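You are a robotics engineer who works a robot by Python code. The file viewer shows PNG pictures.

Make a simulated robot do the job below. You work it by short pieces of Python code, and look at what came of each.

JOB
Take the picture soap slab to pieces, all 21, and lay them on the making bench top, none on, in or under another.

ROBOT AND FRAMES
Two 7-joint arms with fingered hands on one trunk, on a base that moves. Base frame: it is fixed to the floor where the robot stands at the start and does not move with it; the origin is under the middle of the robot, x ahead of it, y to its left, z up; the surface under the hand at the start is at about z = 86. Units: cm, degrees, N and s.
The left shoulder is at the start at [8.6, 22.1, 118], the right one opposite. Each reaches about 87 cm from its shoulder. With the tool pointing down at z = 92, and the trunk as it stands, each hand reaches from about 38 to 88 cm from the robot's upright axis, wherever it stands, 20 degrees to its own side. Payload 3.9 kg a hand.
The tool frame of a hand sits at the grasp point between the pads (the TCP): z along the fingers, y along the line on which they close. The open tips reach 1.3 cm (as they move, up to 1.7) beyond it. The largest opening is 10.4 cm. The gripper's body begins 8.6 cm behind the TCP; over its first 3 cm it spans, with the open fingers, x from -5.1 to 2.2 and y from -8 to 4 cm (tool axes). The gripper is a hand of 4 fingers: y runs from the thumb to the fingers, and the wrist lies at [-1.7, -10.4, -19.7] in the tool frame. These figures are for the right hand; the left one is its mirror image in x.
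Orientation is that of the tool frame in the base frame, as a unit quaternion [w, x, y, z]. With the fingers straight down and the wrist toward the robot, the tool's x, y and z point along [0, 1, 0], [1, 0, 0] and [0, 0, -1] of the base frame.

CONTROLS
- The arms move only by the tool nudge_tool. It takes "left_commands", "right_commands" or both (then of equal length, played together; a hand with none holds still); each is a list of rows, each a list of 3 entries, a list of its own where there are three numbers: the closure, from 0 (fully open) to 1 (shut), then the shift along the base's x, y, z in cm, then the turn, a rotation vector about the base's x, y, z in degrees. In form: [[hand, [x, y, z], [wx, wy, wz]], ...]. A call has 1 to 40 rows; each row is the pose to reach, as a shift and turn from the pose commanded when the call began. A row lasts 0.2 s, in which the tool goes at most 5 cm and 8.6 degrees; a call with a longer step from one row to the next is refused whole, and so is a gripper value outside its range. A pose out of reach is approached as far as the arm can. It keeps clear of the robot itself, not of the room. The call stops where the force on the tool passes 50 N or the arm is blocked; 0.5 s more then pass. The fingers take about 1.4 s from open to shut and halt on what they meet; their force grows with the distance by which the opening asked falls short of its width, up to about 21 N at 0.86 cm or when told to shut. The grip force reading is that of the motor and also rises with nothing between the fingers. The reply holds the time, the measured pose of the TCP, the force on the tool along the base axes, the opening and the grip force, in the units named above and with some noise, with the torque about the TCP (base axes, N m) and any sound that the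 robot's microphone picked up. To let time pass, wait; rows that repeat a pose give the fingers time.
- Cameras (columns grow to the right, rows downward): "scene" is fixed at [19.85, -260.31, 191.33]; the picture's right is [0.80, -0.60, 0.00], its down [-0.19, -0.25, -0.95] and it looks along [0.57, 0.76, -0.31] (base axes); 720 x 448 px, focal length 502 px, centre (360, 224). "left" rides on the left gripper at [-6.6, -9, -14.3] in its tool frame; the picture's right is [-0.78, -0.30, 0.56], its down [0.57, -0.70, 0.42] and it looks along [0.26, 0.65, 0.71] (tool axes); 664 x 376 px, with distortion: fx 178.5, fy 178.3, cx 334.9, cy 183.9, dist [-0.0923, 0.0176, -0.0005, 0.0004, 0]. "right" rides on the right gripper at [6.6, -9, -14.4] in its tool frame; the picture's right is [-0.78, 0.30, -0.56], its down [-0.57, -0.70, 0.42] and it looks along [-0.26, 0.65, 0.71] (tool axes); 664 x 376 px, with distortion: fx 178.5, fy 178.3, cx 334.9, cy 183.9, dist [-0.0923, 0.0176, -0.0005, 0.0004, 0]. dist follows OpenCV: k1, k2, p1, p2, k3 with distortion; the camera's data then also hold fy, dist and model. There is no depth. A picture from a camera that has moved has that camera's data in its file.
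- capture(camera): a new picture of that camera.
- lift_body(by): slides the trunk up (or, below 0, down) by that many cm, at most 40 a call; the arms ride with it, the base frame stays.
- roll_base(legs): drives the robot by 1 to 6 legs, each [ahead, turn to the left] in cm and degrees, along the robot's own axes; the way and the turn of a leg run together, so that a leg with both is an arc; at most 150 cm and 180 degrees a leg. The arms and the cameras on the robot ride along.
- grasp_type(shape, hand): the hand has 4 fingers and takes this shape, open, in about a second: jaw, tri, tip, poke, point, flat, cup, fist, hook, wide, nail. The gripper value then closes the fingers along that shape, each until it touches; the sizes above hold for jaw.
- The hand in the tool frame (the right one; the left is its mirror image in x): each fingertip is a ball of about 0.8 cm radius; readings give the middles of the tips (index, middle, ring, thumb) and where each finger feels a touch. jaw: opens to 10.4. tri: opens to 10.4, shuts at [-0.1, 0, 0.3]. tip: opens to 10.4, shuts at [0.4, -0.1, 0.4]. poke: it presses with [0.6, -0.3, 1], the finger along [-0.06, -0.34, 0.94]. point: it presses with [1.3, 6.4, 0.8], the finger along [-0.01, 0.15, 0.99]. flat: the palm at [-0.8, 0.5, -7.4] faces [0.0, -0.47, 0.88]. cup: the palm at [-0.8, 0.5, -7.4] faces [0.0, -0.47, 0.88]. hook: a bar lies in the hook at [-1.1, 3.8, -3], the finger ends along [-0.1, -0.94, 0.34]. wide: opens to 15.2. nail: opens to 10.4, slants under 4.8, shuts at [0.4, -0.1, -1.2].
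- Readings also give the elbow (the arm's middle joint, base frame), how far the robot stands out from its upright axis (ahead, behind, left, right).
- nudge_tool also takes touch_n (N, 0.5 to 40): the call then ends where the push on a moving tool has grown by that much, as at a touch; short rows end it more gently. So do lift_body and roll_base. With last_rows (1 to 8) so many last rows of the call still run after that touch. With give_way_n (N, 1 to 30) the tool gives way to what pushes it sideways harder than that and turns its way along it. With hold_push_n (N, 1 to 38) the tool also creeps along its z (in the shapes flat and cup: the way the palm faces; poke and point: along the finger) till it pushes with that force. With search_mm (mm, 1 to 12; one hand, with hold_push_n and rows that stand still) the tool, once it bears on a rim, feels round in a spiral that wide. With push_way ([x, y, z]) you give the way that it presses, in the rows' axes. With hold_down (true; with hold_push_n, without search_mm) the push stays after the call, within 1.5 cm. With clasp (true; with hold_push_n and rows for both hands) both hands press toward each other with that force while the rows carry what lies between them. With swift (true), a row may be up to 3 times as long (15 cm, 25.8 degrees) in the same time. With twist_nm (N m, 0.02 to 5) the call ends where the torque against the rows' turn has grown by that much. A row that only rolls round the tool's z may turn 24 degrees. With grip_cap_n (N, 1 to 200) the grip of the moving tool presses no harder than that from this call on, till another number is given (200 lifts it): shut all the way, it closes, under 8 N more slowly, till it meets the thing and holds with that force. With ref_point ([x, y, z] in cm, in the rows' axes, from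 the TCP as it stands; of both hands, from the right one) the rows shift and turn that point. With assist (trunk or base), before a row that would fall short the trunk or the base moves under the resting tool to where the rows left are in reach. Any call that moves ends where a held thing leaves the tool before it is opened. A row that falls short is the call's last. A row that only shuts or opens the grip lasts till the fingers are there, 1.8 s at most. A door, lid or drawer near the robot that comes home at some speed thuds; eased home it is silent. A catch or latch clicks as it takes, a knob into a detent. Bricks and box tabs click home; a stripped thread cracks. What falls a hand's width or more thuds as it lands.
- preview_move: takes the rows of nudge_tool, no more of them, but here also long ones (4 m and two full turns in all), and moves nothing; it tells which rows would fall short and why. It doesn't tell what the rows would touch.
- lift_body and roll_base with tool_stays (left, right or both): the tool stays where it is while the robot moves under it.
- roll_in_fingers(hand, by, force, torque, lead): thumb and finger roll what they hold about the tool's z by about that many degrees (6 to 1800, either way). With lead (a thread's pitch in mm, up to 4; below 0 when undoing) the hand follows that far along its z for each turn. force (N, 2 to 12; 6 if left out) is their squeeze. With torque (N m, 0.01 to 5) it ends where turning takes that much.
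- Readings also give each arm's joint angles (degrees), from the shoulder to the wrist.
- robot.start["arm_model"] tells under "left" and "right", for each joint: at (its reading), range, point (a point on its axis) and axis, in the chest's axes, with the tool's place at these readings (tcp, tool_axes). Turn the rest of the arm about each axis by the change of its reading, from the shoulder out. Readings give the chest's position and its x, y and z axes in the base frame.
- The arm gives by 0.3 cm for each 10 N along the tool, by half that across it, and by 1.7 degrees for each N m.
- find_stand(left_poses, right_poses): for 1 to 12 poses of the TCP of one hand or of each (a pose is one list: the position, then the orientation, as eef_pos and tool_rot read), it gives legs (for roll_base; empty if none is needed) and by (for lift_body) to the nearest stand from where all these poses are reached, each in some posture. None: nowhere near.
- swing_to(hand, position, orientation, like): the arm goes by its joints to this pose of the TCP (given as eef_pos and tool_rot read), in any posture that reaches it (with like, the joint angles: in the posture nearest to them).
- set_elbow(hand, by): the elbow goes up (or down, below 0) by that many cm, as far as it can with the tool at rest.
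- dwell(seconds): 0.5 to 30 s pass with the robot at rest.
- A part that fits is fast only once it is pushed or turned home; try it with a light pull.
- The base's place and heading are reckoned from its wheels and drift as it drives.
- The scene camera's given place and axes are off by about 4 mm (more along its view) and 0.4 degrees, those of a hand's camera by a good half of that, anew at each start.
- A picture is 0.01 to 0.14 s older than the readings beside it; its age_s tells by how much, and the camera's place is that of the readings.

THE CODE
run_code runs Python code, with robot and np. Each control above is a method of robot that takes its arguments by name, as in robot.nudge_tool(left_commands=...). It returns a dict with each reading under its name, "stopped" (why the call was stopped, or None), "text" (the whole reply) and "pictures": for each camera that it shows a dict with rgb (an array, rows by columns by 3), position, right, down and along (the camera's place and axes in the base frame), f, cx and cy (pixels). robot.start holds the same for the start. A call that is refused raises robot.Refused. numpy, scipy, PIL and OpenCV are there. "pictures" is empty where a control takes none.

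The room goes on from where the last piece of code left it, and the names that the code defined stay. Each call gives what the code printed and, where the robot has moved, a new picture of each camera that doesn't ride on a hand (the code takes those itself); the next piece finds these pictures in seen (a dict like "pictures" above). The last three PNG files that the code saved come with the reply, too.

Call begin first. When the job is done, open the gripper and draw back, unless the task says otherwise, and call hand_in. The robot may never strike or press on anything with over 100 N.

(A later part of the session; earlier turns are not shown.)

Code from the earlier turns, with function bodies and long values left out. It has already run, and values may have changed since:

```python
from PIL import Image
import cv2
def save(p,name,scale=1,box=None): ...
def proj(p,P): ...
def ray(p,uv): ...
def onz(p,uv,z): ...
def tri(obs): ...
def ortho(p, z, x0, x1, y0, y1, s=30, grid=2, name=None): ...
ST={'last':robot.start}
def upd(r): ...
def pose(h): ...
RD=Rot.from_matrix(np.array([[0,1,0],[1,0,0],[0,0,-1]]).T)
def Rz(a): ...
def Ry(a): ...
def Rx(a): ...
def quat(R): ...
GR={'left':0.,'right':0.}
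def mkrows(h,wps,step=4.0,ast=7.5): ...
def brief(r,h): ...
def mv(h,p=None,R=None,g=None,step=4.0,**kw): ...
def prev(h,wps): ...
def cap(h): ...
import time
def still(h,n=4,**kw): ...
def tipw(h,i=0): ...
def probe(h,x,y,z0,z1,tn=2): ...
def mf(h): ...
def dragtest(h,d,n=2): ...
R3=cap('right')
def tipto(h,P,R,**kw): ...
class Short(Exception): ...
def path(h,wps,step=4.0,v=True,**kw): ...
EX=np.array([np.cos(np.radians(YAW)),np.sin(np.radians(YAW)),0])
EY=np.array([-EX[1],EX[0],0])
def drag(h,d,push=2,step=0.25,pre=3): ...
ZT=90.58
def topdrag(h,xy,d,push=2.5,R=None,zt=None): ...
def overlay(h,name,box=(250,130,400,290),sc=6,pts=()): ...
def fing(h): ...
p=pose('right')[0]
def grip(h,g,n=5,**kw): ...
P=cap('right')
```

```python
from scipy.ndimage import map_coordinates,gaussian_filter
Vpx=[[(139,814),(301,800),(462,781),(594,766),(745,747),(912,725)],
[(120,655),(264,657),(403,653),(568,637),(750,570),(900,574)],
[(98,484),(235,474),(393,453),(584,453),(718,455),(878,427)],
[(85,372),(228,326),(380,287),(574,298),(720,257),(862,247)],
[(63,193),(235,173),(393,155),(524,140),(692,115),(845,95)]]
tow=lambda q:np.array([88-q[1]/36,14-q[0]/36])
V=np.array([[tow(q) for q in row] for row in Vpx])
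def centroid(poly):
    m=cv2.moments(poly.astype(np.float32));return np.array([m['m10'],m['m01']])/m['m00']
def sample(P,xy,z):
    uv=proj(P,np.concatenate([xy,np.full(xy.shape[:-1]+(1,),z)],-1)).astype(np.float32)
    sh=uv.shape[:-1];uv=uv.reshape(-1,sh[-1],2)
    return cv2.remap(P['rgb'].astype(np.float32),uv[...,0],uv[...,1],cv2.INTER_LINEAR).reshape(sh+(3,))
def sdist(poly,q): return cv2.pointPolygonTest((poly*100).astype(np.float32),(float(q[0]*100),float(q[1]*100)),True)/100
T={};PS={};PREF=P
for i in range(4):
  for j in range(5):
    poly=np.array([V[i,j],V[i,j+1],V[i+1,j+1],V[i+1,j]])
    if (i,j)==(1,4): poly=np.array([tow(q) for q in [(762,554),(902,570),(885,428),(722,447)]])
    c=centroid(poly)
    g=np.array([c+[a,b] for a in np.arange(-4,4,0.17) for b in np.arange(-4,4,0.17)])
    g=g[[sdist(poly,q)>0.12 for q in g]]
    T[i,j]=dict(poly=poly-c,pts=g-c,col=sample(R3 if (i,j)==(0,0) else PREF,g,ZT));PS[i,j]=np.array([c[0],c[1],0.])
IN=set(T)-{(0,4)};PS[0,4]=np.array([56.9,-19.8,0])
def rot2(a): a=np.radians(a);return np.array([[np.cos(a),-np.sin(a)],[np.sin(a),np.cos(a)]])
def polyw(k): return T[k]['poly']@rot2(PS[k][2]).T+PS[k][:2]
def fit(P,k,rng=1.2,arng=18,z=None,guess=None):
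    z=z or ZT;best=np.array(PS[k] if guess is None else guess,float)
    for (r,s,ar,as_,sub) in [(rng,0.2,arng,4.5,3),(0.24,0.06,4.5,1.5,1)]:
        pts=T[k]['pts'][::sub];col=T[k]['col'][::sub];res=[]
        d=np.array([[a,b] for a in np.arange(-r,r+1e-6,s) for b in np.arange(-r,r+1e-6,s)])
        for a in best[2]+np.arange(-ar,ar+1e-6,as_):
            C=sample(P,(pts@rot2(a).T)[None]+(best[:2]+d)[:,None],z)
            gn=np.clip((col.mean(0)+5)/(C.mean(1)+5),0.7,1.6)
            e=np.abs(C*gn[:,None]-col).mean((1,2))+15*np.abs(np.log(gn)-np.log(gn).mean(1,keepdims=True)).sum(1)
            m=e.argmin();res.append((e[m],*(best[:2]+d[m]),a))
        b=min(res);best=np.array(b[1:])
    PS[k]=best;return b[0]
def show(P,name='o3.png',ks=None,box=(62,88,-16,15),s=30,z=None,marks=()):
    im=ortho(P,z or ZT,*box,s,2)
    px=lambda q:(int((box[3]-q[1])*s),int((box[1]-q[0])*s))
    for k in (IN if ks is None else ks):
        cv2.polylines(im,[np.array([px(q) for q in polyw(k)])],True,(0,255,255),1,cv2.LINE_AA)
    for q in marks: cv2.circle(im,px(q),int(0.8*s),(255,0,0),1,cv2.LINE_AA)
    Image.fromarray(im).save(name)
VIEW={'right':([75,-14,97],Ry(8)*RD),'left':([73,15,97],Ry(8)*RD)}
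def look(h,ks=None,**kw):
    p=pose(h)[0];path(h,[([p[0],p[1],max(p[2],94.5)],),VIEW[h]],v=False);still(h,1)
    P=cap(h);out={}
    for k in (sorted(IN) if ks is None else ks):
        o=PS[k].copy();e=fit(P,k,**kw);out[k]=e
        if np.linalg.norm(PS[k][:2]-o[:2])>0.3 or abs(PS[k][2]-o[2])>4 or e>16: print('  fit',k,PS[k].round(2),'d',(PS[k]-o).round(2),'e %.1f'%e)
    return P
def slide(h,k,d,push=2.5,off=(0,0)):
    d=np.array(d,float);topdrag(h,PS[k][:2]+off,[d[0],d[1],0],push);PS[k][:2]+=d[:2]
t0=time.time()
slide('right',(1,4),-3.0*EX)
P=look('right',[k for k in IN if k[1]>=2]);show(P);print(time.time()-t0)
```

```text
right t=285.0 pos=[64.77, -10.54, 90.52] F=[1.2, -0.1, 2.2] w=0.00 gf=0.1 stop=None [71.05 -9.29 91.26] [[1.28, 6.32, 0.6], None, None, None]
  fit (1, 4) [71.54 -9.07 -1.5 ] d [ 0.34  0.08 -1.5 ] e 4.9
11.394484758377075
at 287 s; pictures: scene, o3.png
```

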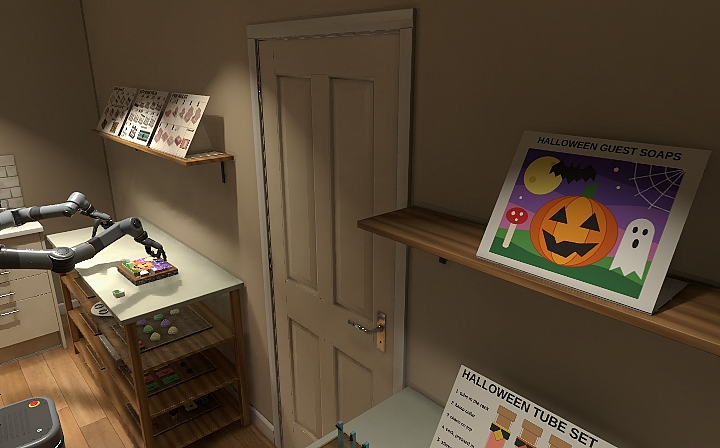

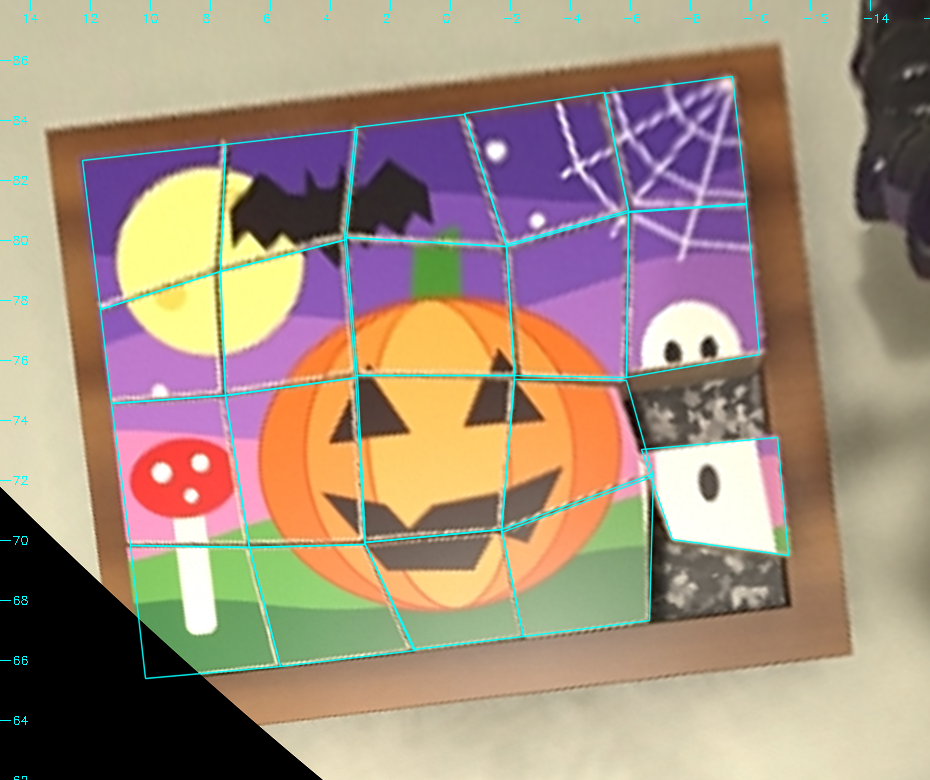

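```python
def cross2(a,b): return a[0]*b[1]-a[1]*b[0]
def plan(k,h,extra=0.9,side=0.,ew=False):
    q=polyw(k)
    if ew: q=q[[1,2,3,0]]   # thumb on the right face
    e0=q[1]-q[0];e2=q[2]-q[3]
    n0=np.array([-e0[1],e0[0]])/np.linalg.norm(e0);n2=np.array([-e2[1],e2[0]])/np.linalg.norm(e2)
    ax=(n0+n2)/np.linalg.norm(n0+n2);c=PS[k][:2]+side*np.array([-ax[1],ax[0]])
    a=c+ax*cross2(q[0]-c,e0)/cross2(ax,e0);b=c+ax*cross2(q[3]-c,e2)/cross2(ax,e2)
    A=a-0.8*n0;B=b+0.8*n2   # ball centres at touch
    w=np.linalg.norm(B-A)-1.6;u=(B-A)/np.linalg.norm(B-A)
    Ao=A-u*extra/2;Bo=B+u*extra/2
    cl=min([-sdist(polyw(m),x)-0.8 for m in IN if m!=k for x in (Ao,Bo)]+[9])
    sk=np.degrees(np.arctan2(0.85,w+1.6))*(1 if h=='right' else -1)
    yaw=np.degrees(np.arctan2(u[1],u[0]))-sk
    return dict(mid=(A+B)/2,w=w,yaw=yaw,cl=cl,open=w+extra,marks=[Ao,Bo],wedge=np.degrees(np.arccos(n0@n2)))
HELD={}
def pick(h,k,extra=0.9,side=0.,zc=90.1,mincl=0.1,ew=False,cap_n=6):
    pl=plan(k,h,extra,side,ew);print('plan',k,{a:np.round(b,2).tolist() for a,b in pl.items() if a!='marks'})
    assert pl['cl']>mincl,'no room'
    if ST['last'][h+'_shape']!='tip': upd(robot.grasp_type(shape='tip',hand=h));GR[h]=0
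    g=1-pl['open']/10.4;R=Rz(pl['yaw'])*RD;sx=1 if h=='right' else -1
    o=R.apply([0.45*sx,-0.1,0.38]);M=np.array([*pl['mid'],zc])
    p=pose(h)[0]
    path(h,[([p[0],p[1],max(p[2],94.5)],None,g),(M-o+[0,0,4],R,g),(M-o+[0,0,2.2],R,g,1)],v=False);r=still(h,4)
    ft=np.array(r[h+'_fingertips']);c=(ft[0]+ft[3])/2
    c=0.5*c+0.5*np.array([0.45*sx,-0.1,0.38]);o=R.apply(c)
    print('  open',r[h+'_grip_width'],c.round(2))
    r=path(h,[(M-o+[0,0,1.8],R,None,0.4),(M-o,R,None,0.25)],touch_n=3,v=False)
    if r['stopped']:
        fing(h);print('  stopped at',pose(h)[0],'want',(M-o).round(2))
        if pose(h)[0][2]>(M-o)[2]+0.25:
            r=path(h,[(M-o,R,None,0.12)],touch_n=3,v=False)
            if r['stopped'] and pose(h)[0][2]>(M-o)[2]+0.25: fing(h);raise Short('touch on the way down')
    gc=max(0,1-(pl['w']-1.3)/10.4)
    r=grip(h,gc,8,grip_cap_n=cap_n);fing(h)
    assert abs(r[h+'_grip_width']-pl['w'])<0.7 and r[h+'_grip_force']>3,'bad grip'
    p,R=pose(h);HELD[h]=dict(k=k,z=p[2],R=R,off=np.array([*PS[k][:2],0])-[p[0],p[1],0],w=r[h+'_grip_width'],th=PS[k][2],go=g)
    r=path(h,[(p+[0,0,1.5],None,None,0.4),(p+[0,0,3.8],None,None,0.8)],v=False);fing(h)
    assert abs(r[h+'_grip_width']-HELD[h]['w'])<0.3 and r[h+'_grip_force']>3,'lost'
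    IN.discard(k);return pl
def place(h,xy,yaw=None,dz=-2.1):
    H=HELD[h];k=H['k'];R0=H['R']
    y0=np.degrees(np.arctan2(*R0.apply([0,1,0])[[1,0]]));dy=0 if yaw is None else yaw-y0
    R=Rz(dy)*R0;off=Rz(dy).apply(H['off']);tg=np.array([xy[0],xy[1],H['z']+dz])-off
    p=pose(h)[0]
    r=path(h,[([tg[0],tg[1],p[2]],R,None,2.0),(tg+[0,0,0.7],R,None,1.2)],v=False)
    assert abs(r[h+'_grip_width']-H['w'])<0.3 and r[h+'_grip_force']>3,'lost on the way'
    r=mv(h,tg-[0,0,0.2],R,step=0.1,touch_n=2,v=False)
    print('  down: dz %.2f'%(pose(h)[0][2]-H['z']),'F',r[h+'_ft_force'],'stop',bool(r['stopped']))
    go=max(0,1-(H['w']+1.5)/10.4);r=grip(h,go,6)
    mv(h,pose(h)[0]+[0,0,2],step=0.7,v=False)
    mv(h,[*pose(h)[0][:2],94.5],v=False)
    PS[k]=np.array([xy[0],xy[1],H['th']+dy]);del HELD[h]
pl=pick('right',(1,4))
_=overlay('right','r2.png')
```

```text
plan (1, 4) {'mid': [71.53, -8.98], 'w': 3.47, 'yaw': -10.96, 'cl': 0.64, 'open': 4.37, 'wedge': 13.17}
  open 4.38 [ 0.45 -0.1   0.36]
   I [73.85 -8.96 90.12] T [69.11 -8.96 90.18] touch [[73.22, -9.05, 90.05], None, None, [69.83, -9.12, 90.15]] w 3.22 gf 5.9 F [0.   0.07 0.1 ]
   I [73.84 -9.02 93.94] T [69.1  -9.02 94.  ] touch [[73.23, -9.13, 93.93], None, None, [69.76, -9.18, 94.0]] w 3.22 gf 6.2 F [ 0.3 -0.5 -1.1]
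at 298 s; pictures: scene, r2.png
```

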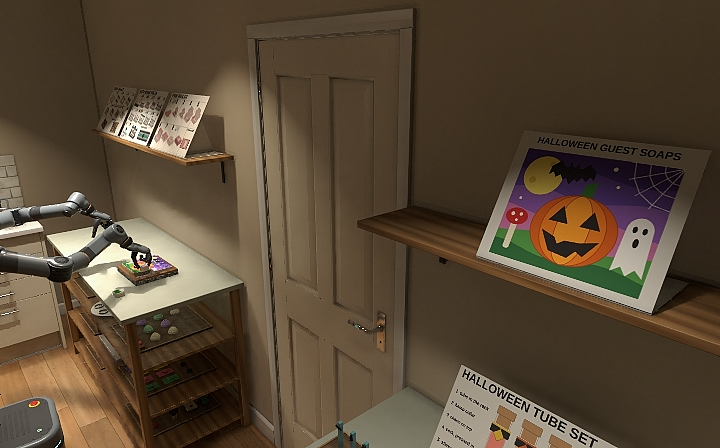

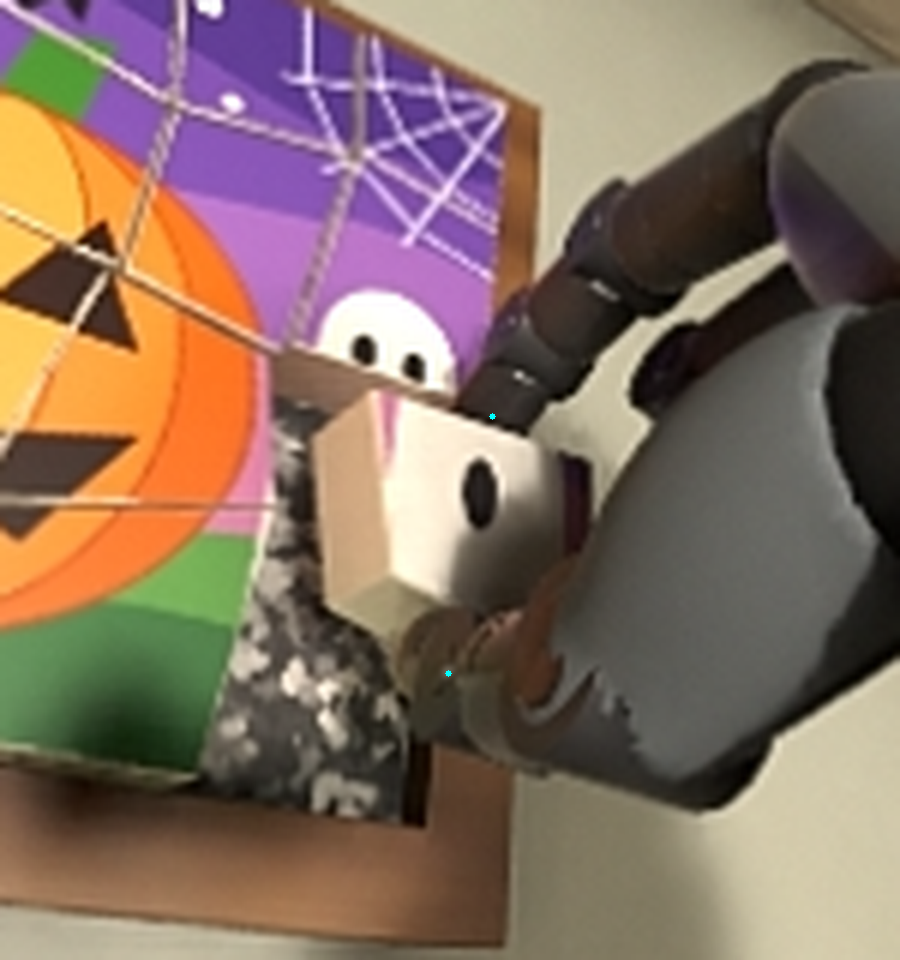

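```python
SL={'right':[(x,y) for y in (-34.5,-27.3) for x in (80,72.3,64.6,57)]+[(80,-20),(72.3,-20),(64.6,-20)]}
def put(h,yaw=None):
    xy=SL[h][0];place(h,xy,yaw=(-8 if h=='right' else 8) if yaw is None else yaw);SL[h].pop(0)
put('right')
slide('right',(2,4),-3.4*EX)
P=look('right',[k for k in IN if k[1]>=3]);show(P,marks=plan((2,4),'right')['marks'])
pick('right',(2,4));put('right')
P=look('right',[k for k in IN if k[1]>=3]);show(P,'o4.png',marks=plan((3,4),'right')['marks'])
```

```text
down: dz -2.19 F [0.5, -0.1, -1.1] stop False
right t=316.8 pos=[68.62, -9.67, 90.63] F=[1.1, 0.7, 2.1] w=9.60 gf=0.1 stop=None [74.78 -8.32 91.29] [[1.29, 6.2, 0.61], None, None, None]
  fit (2, 4) [75.66 -8.39  1.5 ] d [0.66 0.   1.5 ] e 7.3
plan (2, 4) {'mid': [75.73, -8.42], 'w': 5.24, 'yaw': 1.39, 'cl': 0.65, 'open': 6.14, 'wedge': 5.9}
  open 6.39 [ 0.46 -0.1   0.4 ]
   I [78.54 -7.73 89.95] T [72.25 -8.77 90.02] touch [[78.08, -7.71, 89.95], None, None, [72.86, -8.63, 90.07]] w 4.76 gf 5.9 F [0.11 0.19 0.18]
   I [78.56 -7.88 93.81] T [72.27 -8.92 93.88] touch [[78.07, -7.99, 93.77], None, None, [72.88, -8.95, 93.95]] w 4.76 gf 6.4 F [-0.5 -0.5 -1. ]
  down: dz -2.06 F [-0.2, -0.5, 0.7] stop False
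at 343 s; pictures: scene, o3.png, o4.png
```

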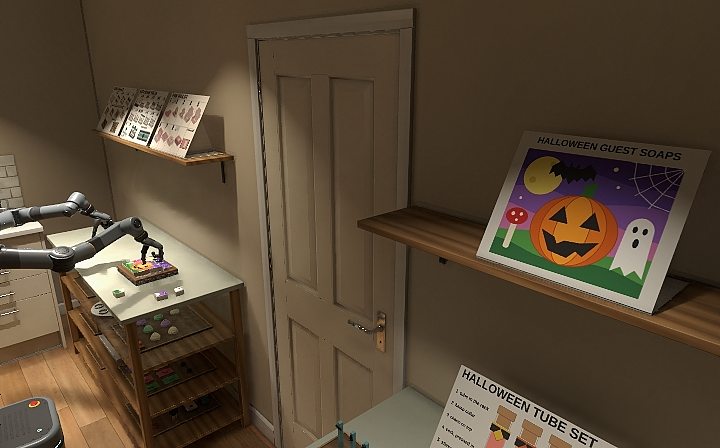

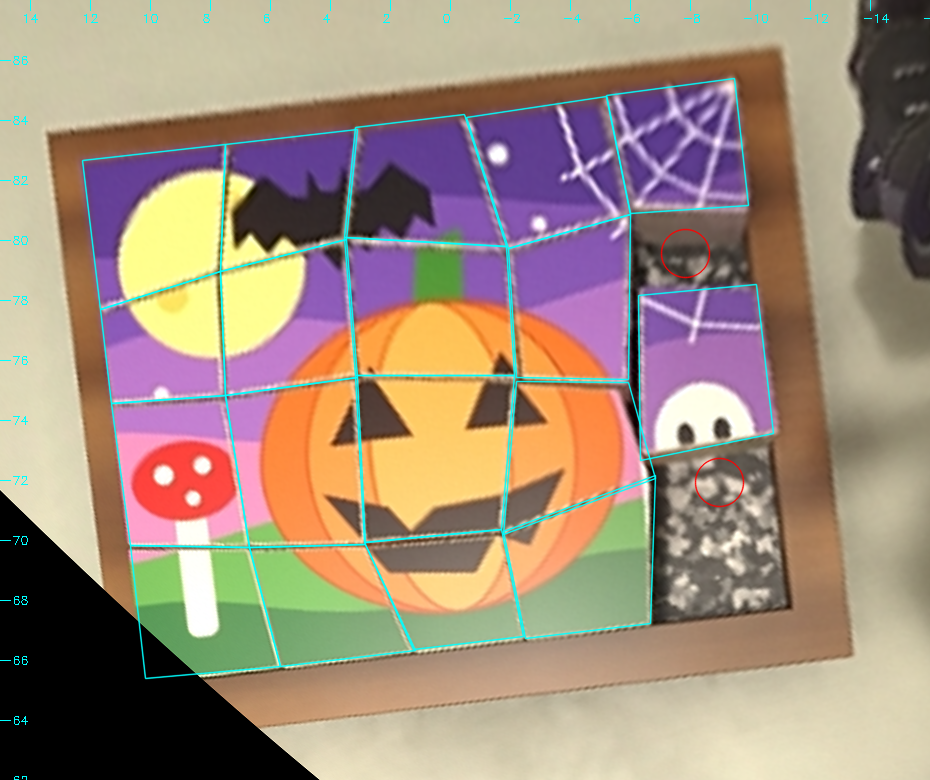

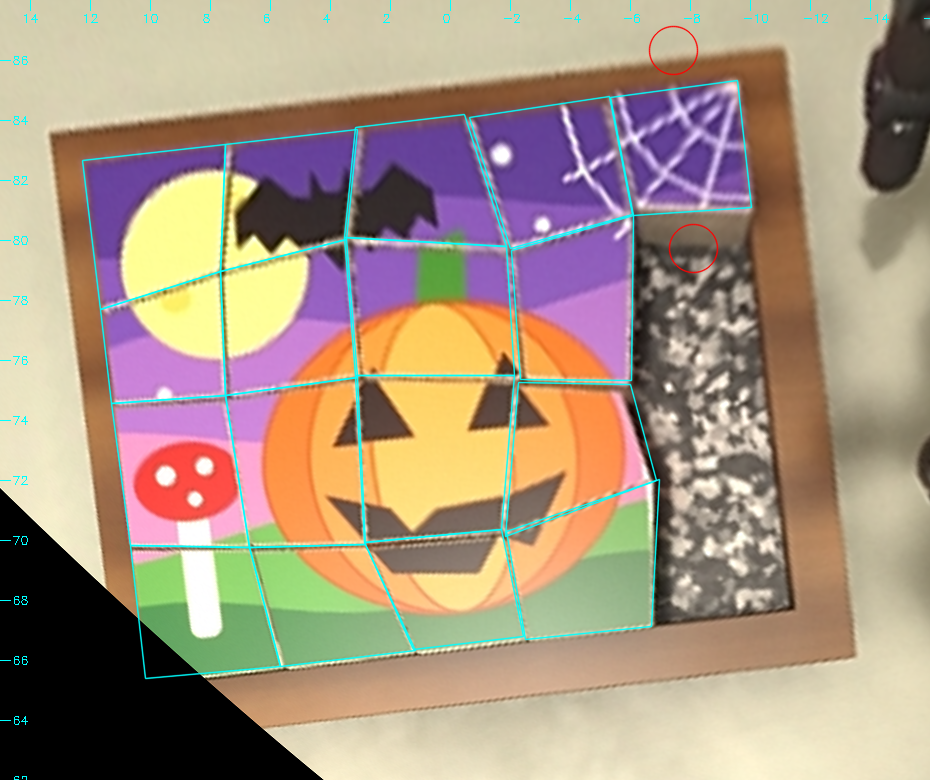

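```python
def place(h,xy,yaw=None,dz=-2.2):
    H=HELD[h];k=H['k'];R0=H['R']
    y0=np.degrees(np.arctan2(*R0.apply([0,1,0])[[1,0]]));dy=0 if yaw is None else yaw-y0
    R=Rz(dy)*R0;off=Rz(dy).apply(H['off']);tg=np.array([xy[0],xy[1],H['z']+dz])-off
    sx=1 if h=='right' else -1;hw=(H['w']+1.4)/2+0.8
    fp=[(tg+R.apply(t))[:2] for t in ([0.9*sx,hw-0.1,0],[0,-hw-0.1,0])]
    cl=min([-sdist(polyw(m),x)-0.8 for m in T if m not in IN and m!=k for x in fp]+[9])
    assert cl>0.3,'slot too tight %.2f'%cl
    p=pose(h)[0]
    r=path(h,[([tg[0],tg[1],p[2]],R,None,2.0),(tg+[0,0,0.7],R,None,1.2)],v=False)
    assert abs(r[h+'_grip_width']-H['w'])<0.3 and r[h+'_grip_force']>3,'lost on the way'
    r=mv(h,tg-[0,0,0.25],R,step=0.1,touch_n=2,v=False)
    print('  down: dz %.2f'%(pose(h)[0][2]-H['z']),'F',r[h+'_ft_force'],'stop',bool(r['stopped']),'cl %.1f'%cl)
    go=max(0,1-(H['w']+1.4)/10.4);r=grip(h,go,6)
    path(h,[(pose(h)[0]+[0,0,2],None,None,0.7),([*pose(h)[0][:2],94.5],)],v=False)
    PS[k]=np.array([xy[0],xy[1],H['th']+dy]);del HELD[h]
pick('right',(3,4));put('right')
slide('right',(1,3),-3.8*EY)
P=look('right',[k for k in IN if k[1]>=2]);show(P,marks=plan((1,3),'right')['marks']);print(plan((1,3),'right'))
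```

```text
plan (3, 4) {'mid': [83.0, -7.77], 'w': 4.13, 'yaw': -2.71, 'cl': 1.2, 'open': 5.03, 'wedge': 3.42}
  !! ['right hand out of reach, approached as far as the arm can: row 4 (row 4: the arm is stretched; short by 0.7 cm and 1.0 degrees)']
Traceback (most recent call last):
  File "code26", line 18, in <module>
    pick('right',(3,4));put('right')
    ~~~~^^^^^^^^^^^^^^^
  File "code24", line 25, in pick
    path(h,[([p[0],p[1],max(p[2],94.5)],None,g),(M-o+[0,0,4],R,g),(M-o+[0,0,2.2],R,g,1)],v=False);r=still(h,4)
    ~~~~^^^^^^^^^^^^^^^^^^^^^^^^^^^^^^^^^^^^^^^^^^^^^^^^^^^^^^^^^^^^^^^^^^^^^^^^^^^^^^^^^^^^^^^^^
  File "code12", line 10, in path
    if 'out of reach' in r['text']: raise Short(r['text'])
                                    ^^^^^^^^^^^^^^^^^^^^^^
Short: t: 344.9
left_eef_pos: [62.08, 23.76, 103.98]
left_tool_rot: [0.001, 0.707, 0.707, 0.0]
left_ft_force: [-0.2, -0.1, -0.8]
left_ft_torque: [0.0, 0.02, 0.01]
left_grip_width: 9.79
left_grip_force: 0.1
left_shape: tip
left_fingertips: [[-1.16, 5.88, 0.32], [1.18, -0.49, -4.51], [2.96, -0.72, -5.45], [-0.03, -5.99, 0.14]]
left_joint angles: [49.4, 70.2, -39.6, 114.9, 57.0, -76.5, 52.3]
left_elbow: [24.58, 46.34, 114.87]
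right_eef_pos: [82.37, -8.96, 94.5]
right_tool_rot: [-0.007, 0.723, 0.691, 0.0]
right_ft_force: [-0.2, -0.3, 0.2]
right_ft_torque: [0.01, -0.02, 0.04]
right_grip_width: 5.05
right_grip_force: 0.1
right_shape: tip
right_fingertips: [[1.03, 3.18, 0.32], [-1.11, -0.43, -4.65], [-2.99, -0.75, -5.42], [-0.01, -3.33, 0.22]]
right_joint angles: [85.3, 10.9, -76.5, 20.0, 70.8, -51.4, 35.6]
right_elbow: [37.43, -16.65, 116.24]
right hand out of reach, approached as far as the arm can: row 4 (row 4: the arm is stretched; short by 0.7 cm and 1.0 degrees)
right joints allow a turn about the tool's z of: [0.0, -10.0]
trunk travel left (down, up): [-62.9, 31.1]
robot x, y, heading: [-0.27, 0.22, 0.1]
stands out: [88.0, 23.5, 53.5, 29.0]
chest position: [-0.05, -0.01, 117.95]
chest axes: [[1.0, 0.0, -0.0001], [0.0, 1.0, 0.0005], [0.0001, -0.0005, 1.0]]
at 345 s; pictures: scene
```

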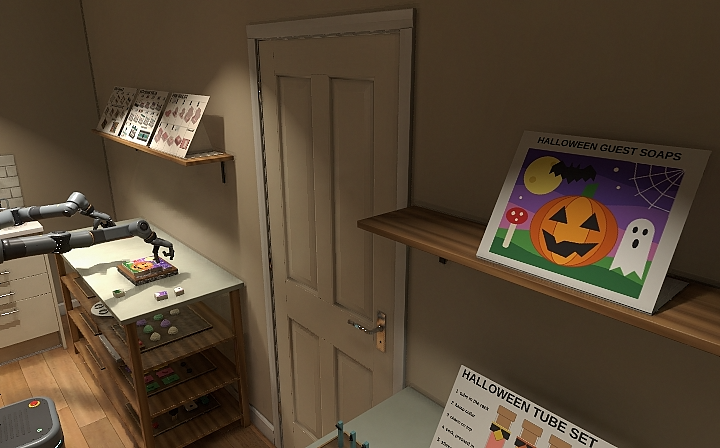

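```python
mv('right',[68,-16,98],RD);mv('left',[56,26,104],RD)
r=upd(robot.roll_base(legs=[[7,0]]));print(r['robot x, y, heading'],r['stopped'],r['chest position'],r['stands out'])
P=look('right');show(P,marks=plan((3,4),'right')['marks']);print(ST['last']['right_joint angles'])
```

```text
right t=346.7 pos=[67.93, -15.88, 98.13] F=[1.1, -0.2, -0.1] w=5.05 gf=0.1 stop=None
left t=347.6 pos=[55.92, 25.93, 104.07] F=[0.7, 0.3, 0.9] w=9.79 gf=0.1 stop=None
[6.95, -0.17, -0.4] None [7.02, -0.03, 117.13] [73.6, 23.5, 56.3, 47.5]
[74.6, 54.1, -70.8, 93.1, 64.0, -69.9, 58.8]
at 351 s; pictures: scene, o3.png
```

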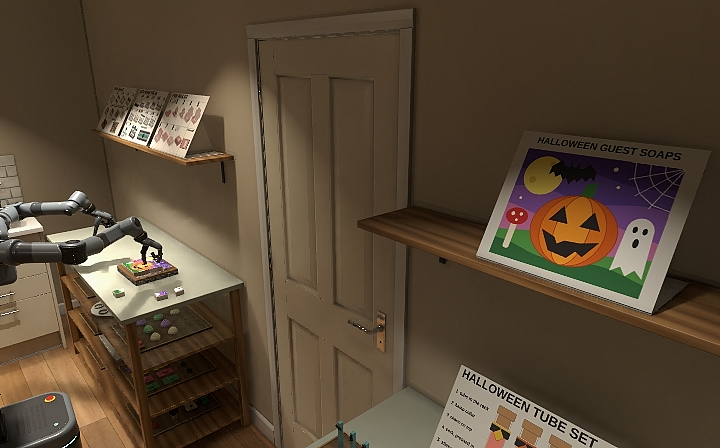

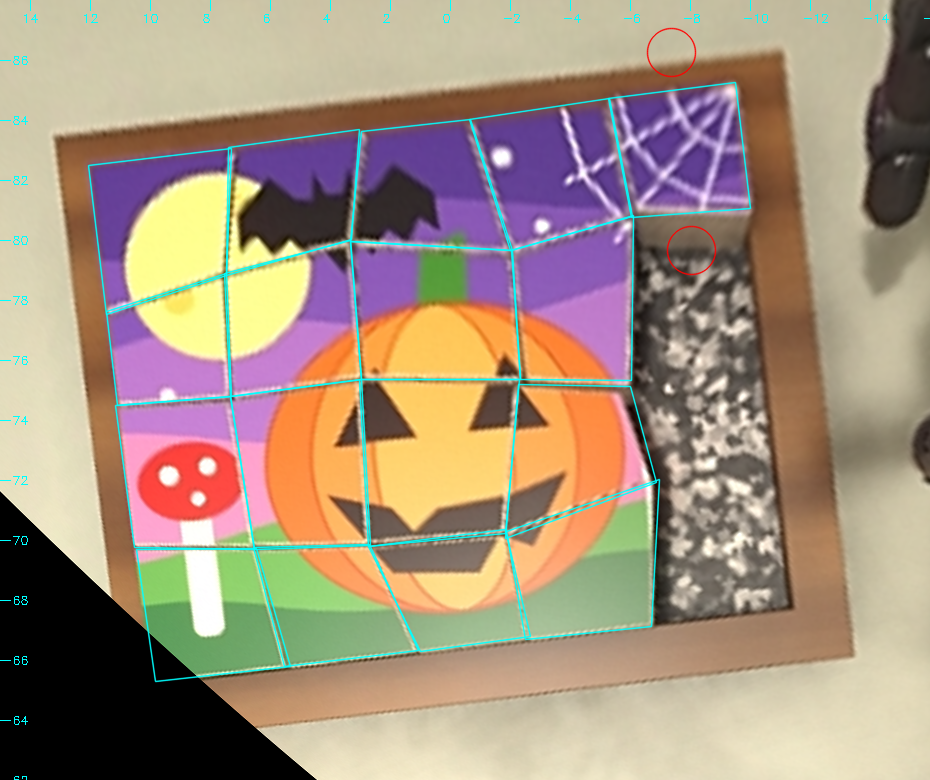

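```python
pick('right',(3,4));put('right')
slide('right',(2,3),-4.0*EY)
P=look('right',[k for k in IN if k[1]>=2]);show(P,marks=plan((2,3),'right')['marks']);print(plan((2,3),'right'))
```

```text
plan (3, 4) {'mid': [82.94, -7.71], 'w': 4.13, 'yaw': -2.71, 'cl': 1.14, 'open': 5.03, 'wedge': 3.42}
  open 5.05 [ 0.48 -0.09  0.32]
   I [85.51 -7.34 90.22] T [80.16 -8.   90.27] touch [[85.13, -7.2, 89.77], None, None, [80.94, -8.03, 90.28]] w 3.66 gf 6.3 F [-0.22  0.11  2.7 ]
   I [85.54 -7.13 93.78] T [80.22 -7.83 93.74] touch [[84.89, -7.14, 93.77], None, None, [80.88, -7.78, 93.89]] w 3.58 gf 5.8 F [ 0.6 -0.2 -0.5]
  down: dz -2.19 F [-0.6, -0.3, 0.9] stop True cl 1.1
right t=379.6 pos=[72.01, -9.47, 90.52] F=[1.4, -0.3, 2.6] w=0.02 gf=0.1 stop=None [78.19 -8.11 91.19] [[1.32, 6.07, 0.65], None, None, None]
{'mid': array([78.21451507, -7.94781871]), 'w': np.float64(4.882845948991058), 'yaw': np.float64(-1.5543363377388113), 'cl': 0.798743252108931, 'open': np.float64(5.782845948991058), 'marks': [array([74.54274839, -8.32825663]), array([81.88628176, -7.56738079])], 'wedge': np.float64(16.54100331633306)}
at 382 s; pictures: scene, o3.png
```

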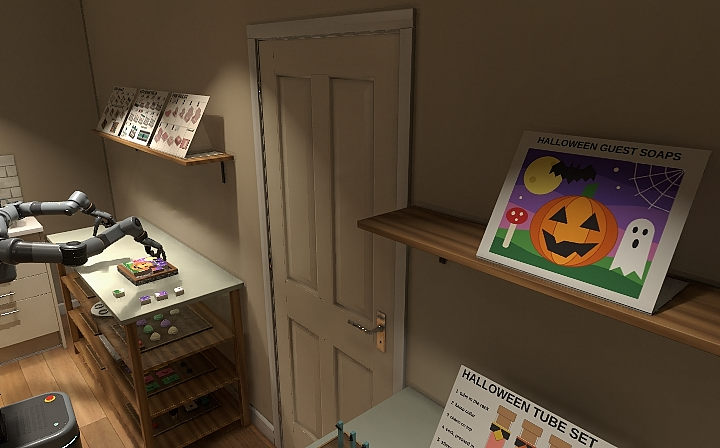

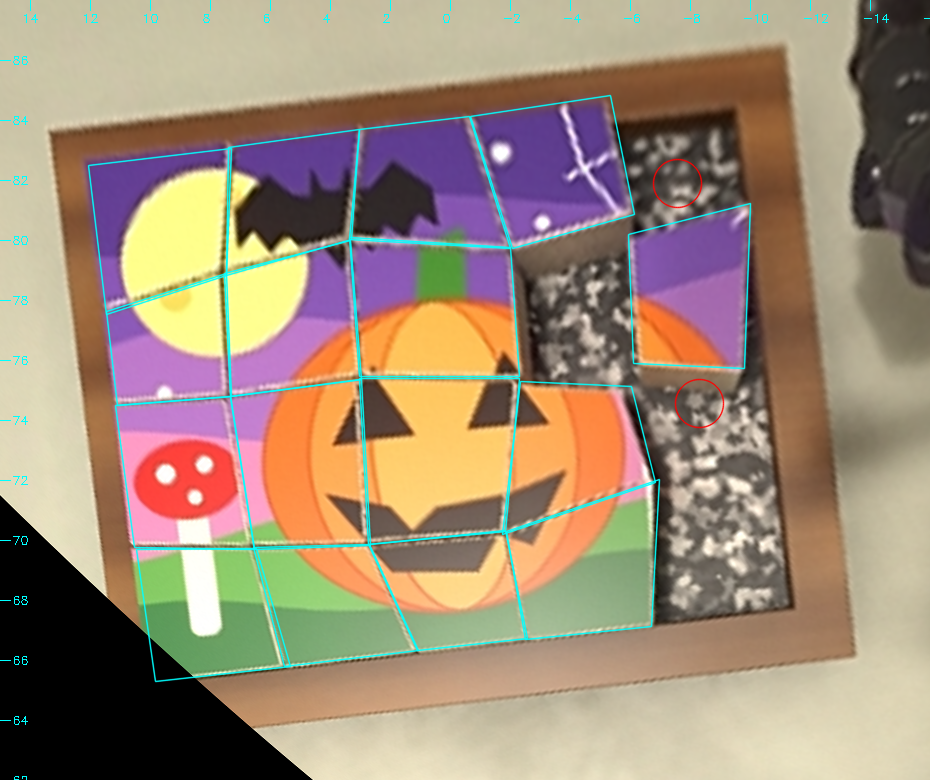

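```python
def take(h,k,name=None,**kw):
    P=look(h,[m for m in IN if abs(m[1]-k[1])<=1])
    if name: show(P,name,marks=plan(k,h)['marks'])
    pick(h,k,**kw);put(h)
pick('right',(2,3));put('right')
take('right',(3,3),'o4.png',zc=90.2)
slide('right',(0,3),-3.9*EY+0.3*EX)
P=look('right',[k for k in IN if k[1]>=2]);show(P,marks=plan((0,3),'right')['marks']);print(plan((0,3),'right'))
```

```text
plan (2, 3) {'mid': [78.21, -7.95], 'w': 4.88, 'yaw': -1.55, 'cl': 0.8, 'open': 5.78, 'wedge': 16.54}
  open 5.92 [ 0.48 -0.11  0.4 ]
   I [81.34 -7.61 90.01] T [75.27 -8.55 90.22] touch [[80.68, -7.74, 90.03], None, None, [75.91, -8.5, 90.17]] w 4.34 gf 5.8 F [-0.02 -0.07  0.07]
   I [81.23 -7.45 93.91] T [75.23 -8.22 94.08] touch [[80.56, -7.55, 93.96], None, None, [75.81, -8.41, 94.11]] w 4.34 gf 6.0 F [-0.3  0.1 -0.6]
  down: dz -2.24 F [-0.7, 0.5, 0.1] stop True cl 1.0
plan (3, 3) {'mid': [82.31, -3.57], 'w': 4.3, 'yaw': 3.88, 'cl': 1.35, 'open': 5.2, 'wedge': 7.22}
  open 5.25 [ 0.48 -0.1   0.38]
   I [84.61 -3.1  90.35] T [79.43 -4.38 90.51] touch [[84.1, -3.11, 90.4], None, None, [80.09, -4.11, 90.47]] w 3.75 gf 6.1 F [ 0.15 -0.03 -0.05]
   I [84.71 -3.07 94.09] T [79.53 -4.35 94.25] touch [[84.2, -2.99, 94.15], None, None, [80.21, -4.04, 94.17]] w 3.75 gf 5.8 F [ 0.7 -0.2 -0.1]
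  down: dz -2.32 F [0.0, 0.5, 0.6] stop True cl 3.9
right t=434.7 pos=[63.51, -9.94, 90.55] F=[0.0, -0.8, 1.8] w=9.59 gf=0.0 stop=None [69.68 -8.6  91.31] [[1.35, 6.17, 0.61], None, None, None]
{'mid': array([69.69964084, -8.19430859]), 'w': np.float64(4.214079371598652), 'yaw': np.float64(2.3734534069639324), 'cl': 0.2433948025858692, 'open': np.float64(5.114079371598653), 'marks': [array([66.40087272, -8.81708009]), array([72.99840896, -7.57153709])], 'wedge': np.float64(13.03855704977021)}
at 438 s; pictures: scene, o4.png, o3.png
```

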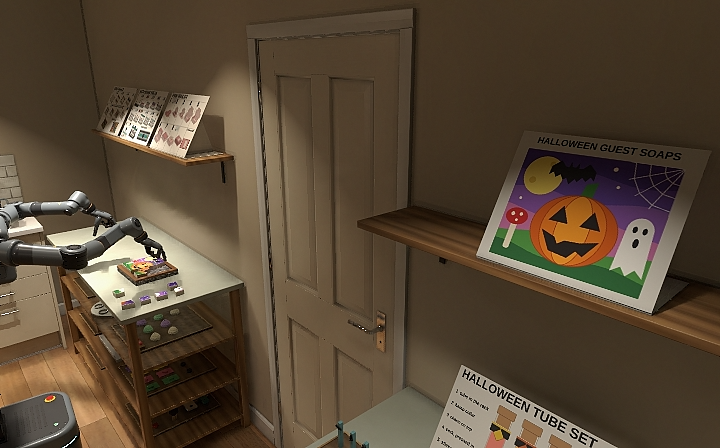

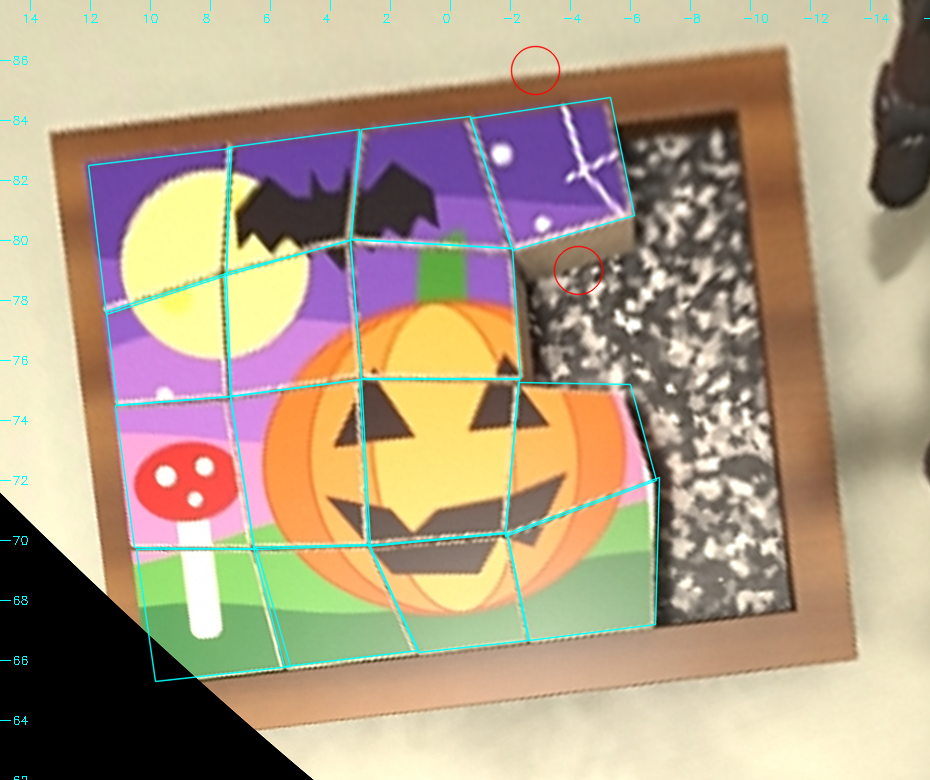

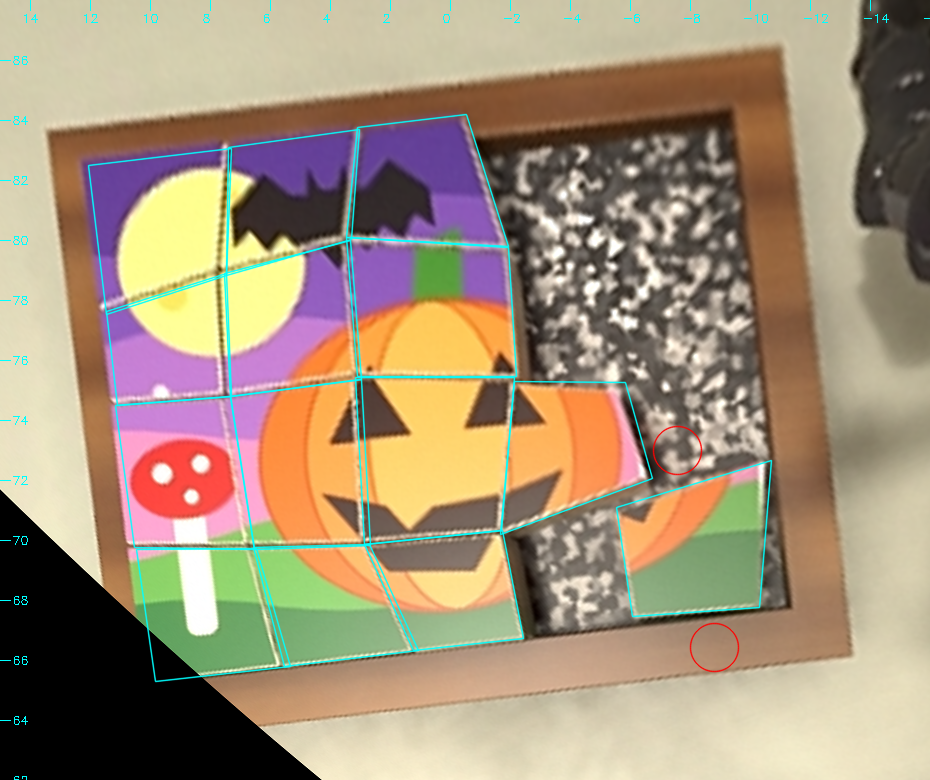

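```python
pick('right',(1,3),zc=90.0);put('right')
take('right',(0,3),'o4.png',zc=90.1)
slide('right',(1,2),-4.6*EY-0.5*EX)
P=look('right',[k for k in IN if k[1]>=1]);show(P,marks=plan((1,2),'right')['marks']);print(plan((1,2),'right'))
```

```text
plan (1, 3) {'mid': [73.23, -4.09], 'w': 4.16, 'yaw': 1.29, 'cl': 0.26, 'open': 5.06, 'wedge': 21.07}
  open 5.07 [ 0.47 -0.09  0.37]
   I [75.75 -3.56 90.12] T [70.64 -4.56 90.17] touch [[75.15, -3.59, 90.08], None, None, [71.2, -4.35, 90.2]] w 3.48 gf 6.4 F [-0.01 -0.21  0.05]
   I [75.78 -3.5  93.76] T [70.67 -4.5  93.81] touch [[75.29, -3.6, 93.8], None, None, [71.31, -4.32, 93.78]] w 3.48 gf 5.7 F [0.1 0.2 0.3]
  down: dz -2.34 F [0.4, -0.1, 0.7] stop True cl 1.3
plan (0, 3) {'mid': [69.56, -8.33], 'w': 4.21, 'yaw': 2.37, 'cl': 4.88, 'open': 5.11, 'wedge': 13.04}
  open 4.99 [ 0.46 -0.11  0.37]
   I [72.36 -7.84 90.22] T [66.85 -8.98 90.26] touch [[71.62, -8.14, 90.18], None, None, [67.16, -8.85, 89.95]] w 3.83 gf 3.0 F [-0.18  0.13  1.8 ]
Traceback (most recent call last):
  File "code30", line 3, in <module>
    take('right',(0,3),'o4.png',zc=90.1)
    ~~~~^^^^^^^^^^^^^^^^^^^^^^^^^^^^^^^^
  File "code29", line 5, in take
    pick(h,k,**kw);put(h)
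    ~~~~^^^^^^^^^^
  File "code24", line 37, in pick
    assert abs(r[h+'_grip_width']-pl['w'])<0.7 and r[h+'_grip_force']>3,'bad grip'
           ^^^^^^^^^^^^^^^^^^^^^^^^^^^^^^^^^^^^^^^^^^^^^^^^^^^^^^^^^^^^
AssertionError: bad grip
at 469 s; pictures: scene, o4.png
```

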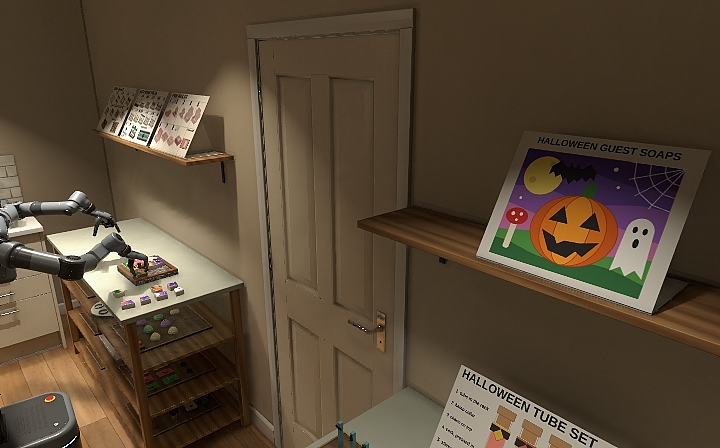

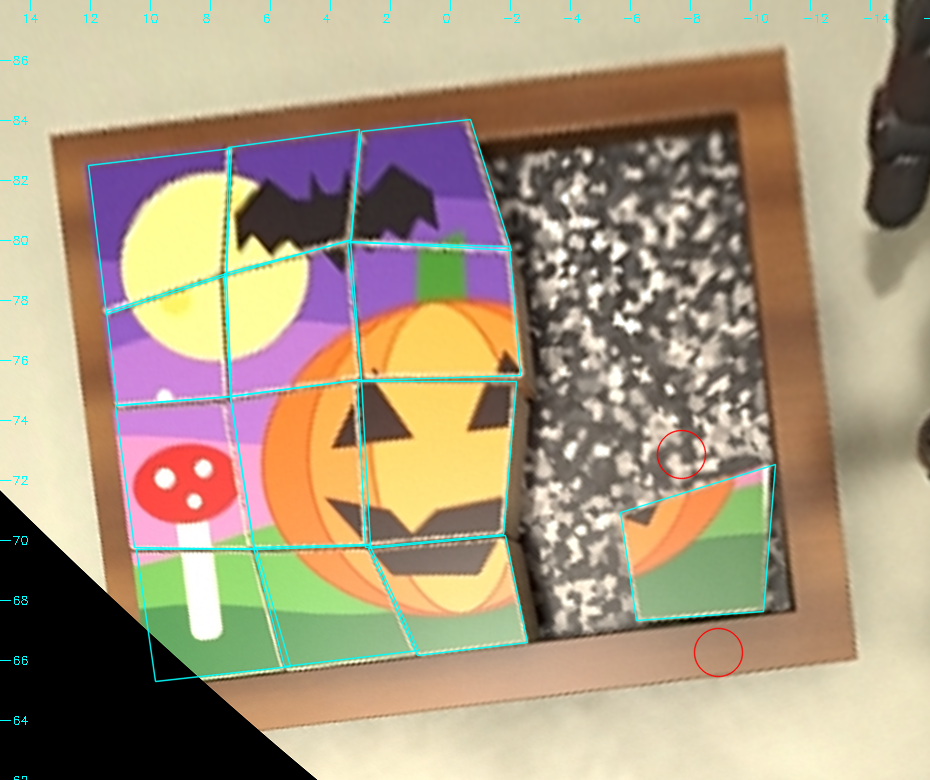

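```python
def finish(h,k,pl,gc,cap_n=6):
    for i in range(3):
        r=grip(h,gc,8 if i==0 else 4,grip_cap_n=cap_n)
        if r[h+'_grip_force']>5: break
    fing(h)
    assert abs(r[h+'_grip_width']-pl['w']+0.3)<0.6 and r[h+'_grip_force']>4,'bad grip'
    p,R=pose(h);HELD[h]=dict(k=k,z=p[2],R=R,off=np.array([*PS[k][:2],0])-[p[0],p[1],0],w=r[h+'_grip_width'],th=PS[k][2])
    r=path(h,[(p+[0,0,1.5],None,None,0.4),(p+[0,0,3.8],None,None,0.8)],v=False);fing(h)
    assert abs(r[h+'_grip_width']-HELD[h]['w'])<0.35 and r[h+'_grip_force']>3,'lost'
    HELD[h]['w']=r[h+'_grip_width']
    IN.discard(k);return pl
def pick(h,k,extra=0.9,side=0.,zc=90.05,mincl=0.1,ew=False,cap_n=6):
    pl=plan(k,h,extra,side,ew);print('plan',k,{a:np.round(b,2).tolist() for a,b in pl.items() if a!='marks'})
    assert pl['cl']>mincl,'no room'
    if ST['last'][h+'_shape']!='tip': upd(robot.grasp_type(shape='tip',hand=h));GR[h]=0
    g=1-pl['open']/10.4;R=Rz(pl['yaw'])*RD;sx=1 if h=='right' else -1
    o=R.apply([0.45*sx,-0.1,0.38]);M=np.array([*pl['mid'],zc])
    p=pose(h)[0]
    path(h,[([p[0],p[1],max(p[2],94.5)],None,g),(M-o+[0,0,4],R,g),(M-o+[0,0,2.2],R,g,1)],v=False);r=still(h,4)
    ft=np.array(r[h+'_fingertips']);c=(ft[0]+ft[3])/2
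    c=0.5*c+0.5*np.array([0.45*sx,-0.1,0.38]);o=R.apply(c)
    r=path(h,[(M-o+[0,0,1.8],R,None,0.4),(M-o,R,None,0.25)],touch_n=3,v=False)
    if r['stopped']:
        fing(h);print('  stopped at',pose(h)[0],'want',(M-o).round(2))
        if pose(h)[0][2]>(M-o)[2]+0.25:
            r=path(h,[(M-o,R,None,0.12)],touch_n=3,v=False)
            if r['stopped'] and pose(h)[0][2]>(M-o)[2]+0.25: fing(h);raise Short('touch on the way down')
    return finish(h,k,pl,max(0,1-(pl['w']-1.6)/10.4),cap_n)
pl=plan((0,3),'right');finish('right',(0,3),pl,1-(pl['w']-1.6)/10.4);put('right')
slide('right',(1,2),-4.6*EY-0.4*EX)
P=look('right',[k for k in IN if k[1]>=1]);show(P,marks=plan((1,2),'right')['marks']);print(plan((1,2),'right'),SL)
```

```text
I [72.36 -7.85 90.22] T [66.85 -8.99 90.26] touch [[71.66, -8.1, 90.15], None, None, [67.21, -8.8, 89.98]] w 3.82 gf 2.9 F [-0.44  0.02  1.42]
Traceback (most recent call last):
  File "code31", line 30, in <module>
    pl=plan((0,3),'right');finish('right',(0,3),pl,1-(pl['w']-1.6)/10.4);put('right')
                           ~~~~~~^^^^^^^^^^^^^^^^^^^^^^^^^^^^^^^^^^^^^^^
  File "code31", line 7, in finish
    assert abs(r[h+'_grip_width']-pl['w']+0.3)<0.6 and r[h+'_grip_force']>4,'bad grip'
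           ^^^^^^^^^^^^^^^^^^^^^^^^^^^^^^^^^^^^^^^^^^^^^^^^^^^^^^^^^^^^^^^^
AssertionError: bad grip
at 473 s; pictures: scene
```

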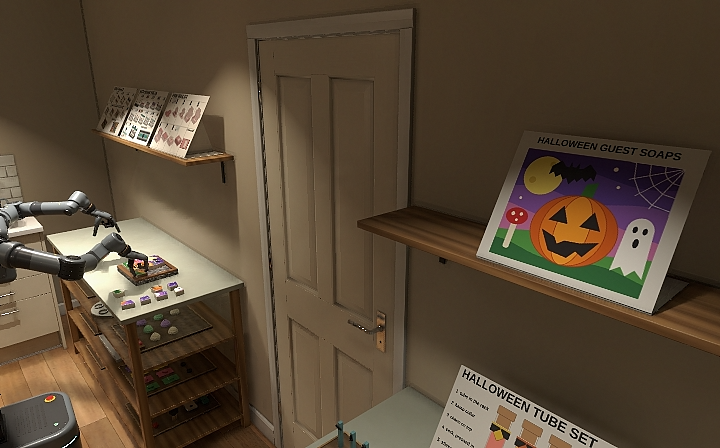

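```python
z0=pose('right')[0][2]
overlay('right','r.png')
r=mv('right',pose('right')[0]+[0,0,0.45],step=0.15);r=still('right',4);fing('right');print(r['text'][r['text'].find('right_eef'):])
_=overlay('right','r2.png')
```

```text
right t=474.1 pos=[69.84, -8.91, 90.98] F=[0.0, -0.2, -0.8] w=3.82 gf=3.2 stop=None
   I [72.48 -7.88 90.61] T [66.94 -9.13 90.6 ] touch [[71.87, -8.15, 90.6], None, None, [67.68, -9.16, 90.62]] w 3.75 gf 2.9 F [-0.44 -0.11 -0.3 ]
right_eef_pos: [69.84, -8.91, 90.97]
right_tool_rot: [0.0, 0.694, 0.72, -0.001]
right_ft_force: [-0.1, -0.4, -0.8]
right_mean force: [-0.44, -0.11, -0.3]
right_ft_torque: [0.0, -0.01, 0.01]
right_grip_width: 3.75
right_grip_force: 2.9
right_shape: tip
right_fingertips: [[0.93, 2.68, 0.35], [-1.03, -0.31, -5.22], [-3.03, -0.56, -6.06], [-0.11, -2.91, 0.37]]
right_touch: [[0.69, 2.06, 0.37], -, -, [-0.17, -2.17, 0.35]]
right_joint angles: [59.7, 51.3, -68.8, 106.5, 38.9, -69.5, 72.1]
right_elbow: [38.21, -39.32, 111.67]
right joints allow a turn about the tool's z of: [130.0, -140.0]
trunk travel left (down, up): [-63.4, 30.6]
robot x, y, heading: [6.92, -0.17, -0.4]
stands out: [67.9, 23.5, 56.4, 45.2]
chest position: [6.97, -0.02, 118.08]
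chest axes: [[1.0, -0.0014, -0.0002], [0.0014, 1.0, -0.0001], [0.0002, 0.0001, 1.0]]
at 475 s; pictures: scene, r.png, r2.png
```

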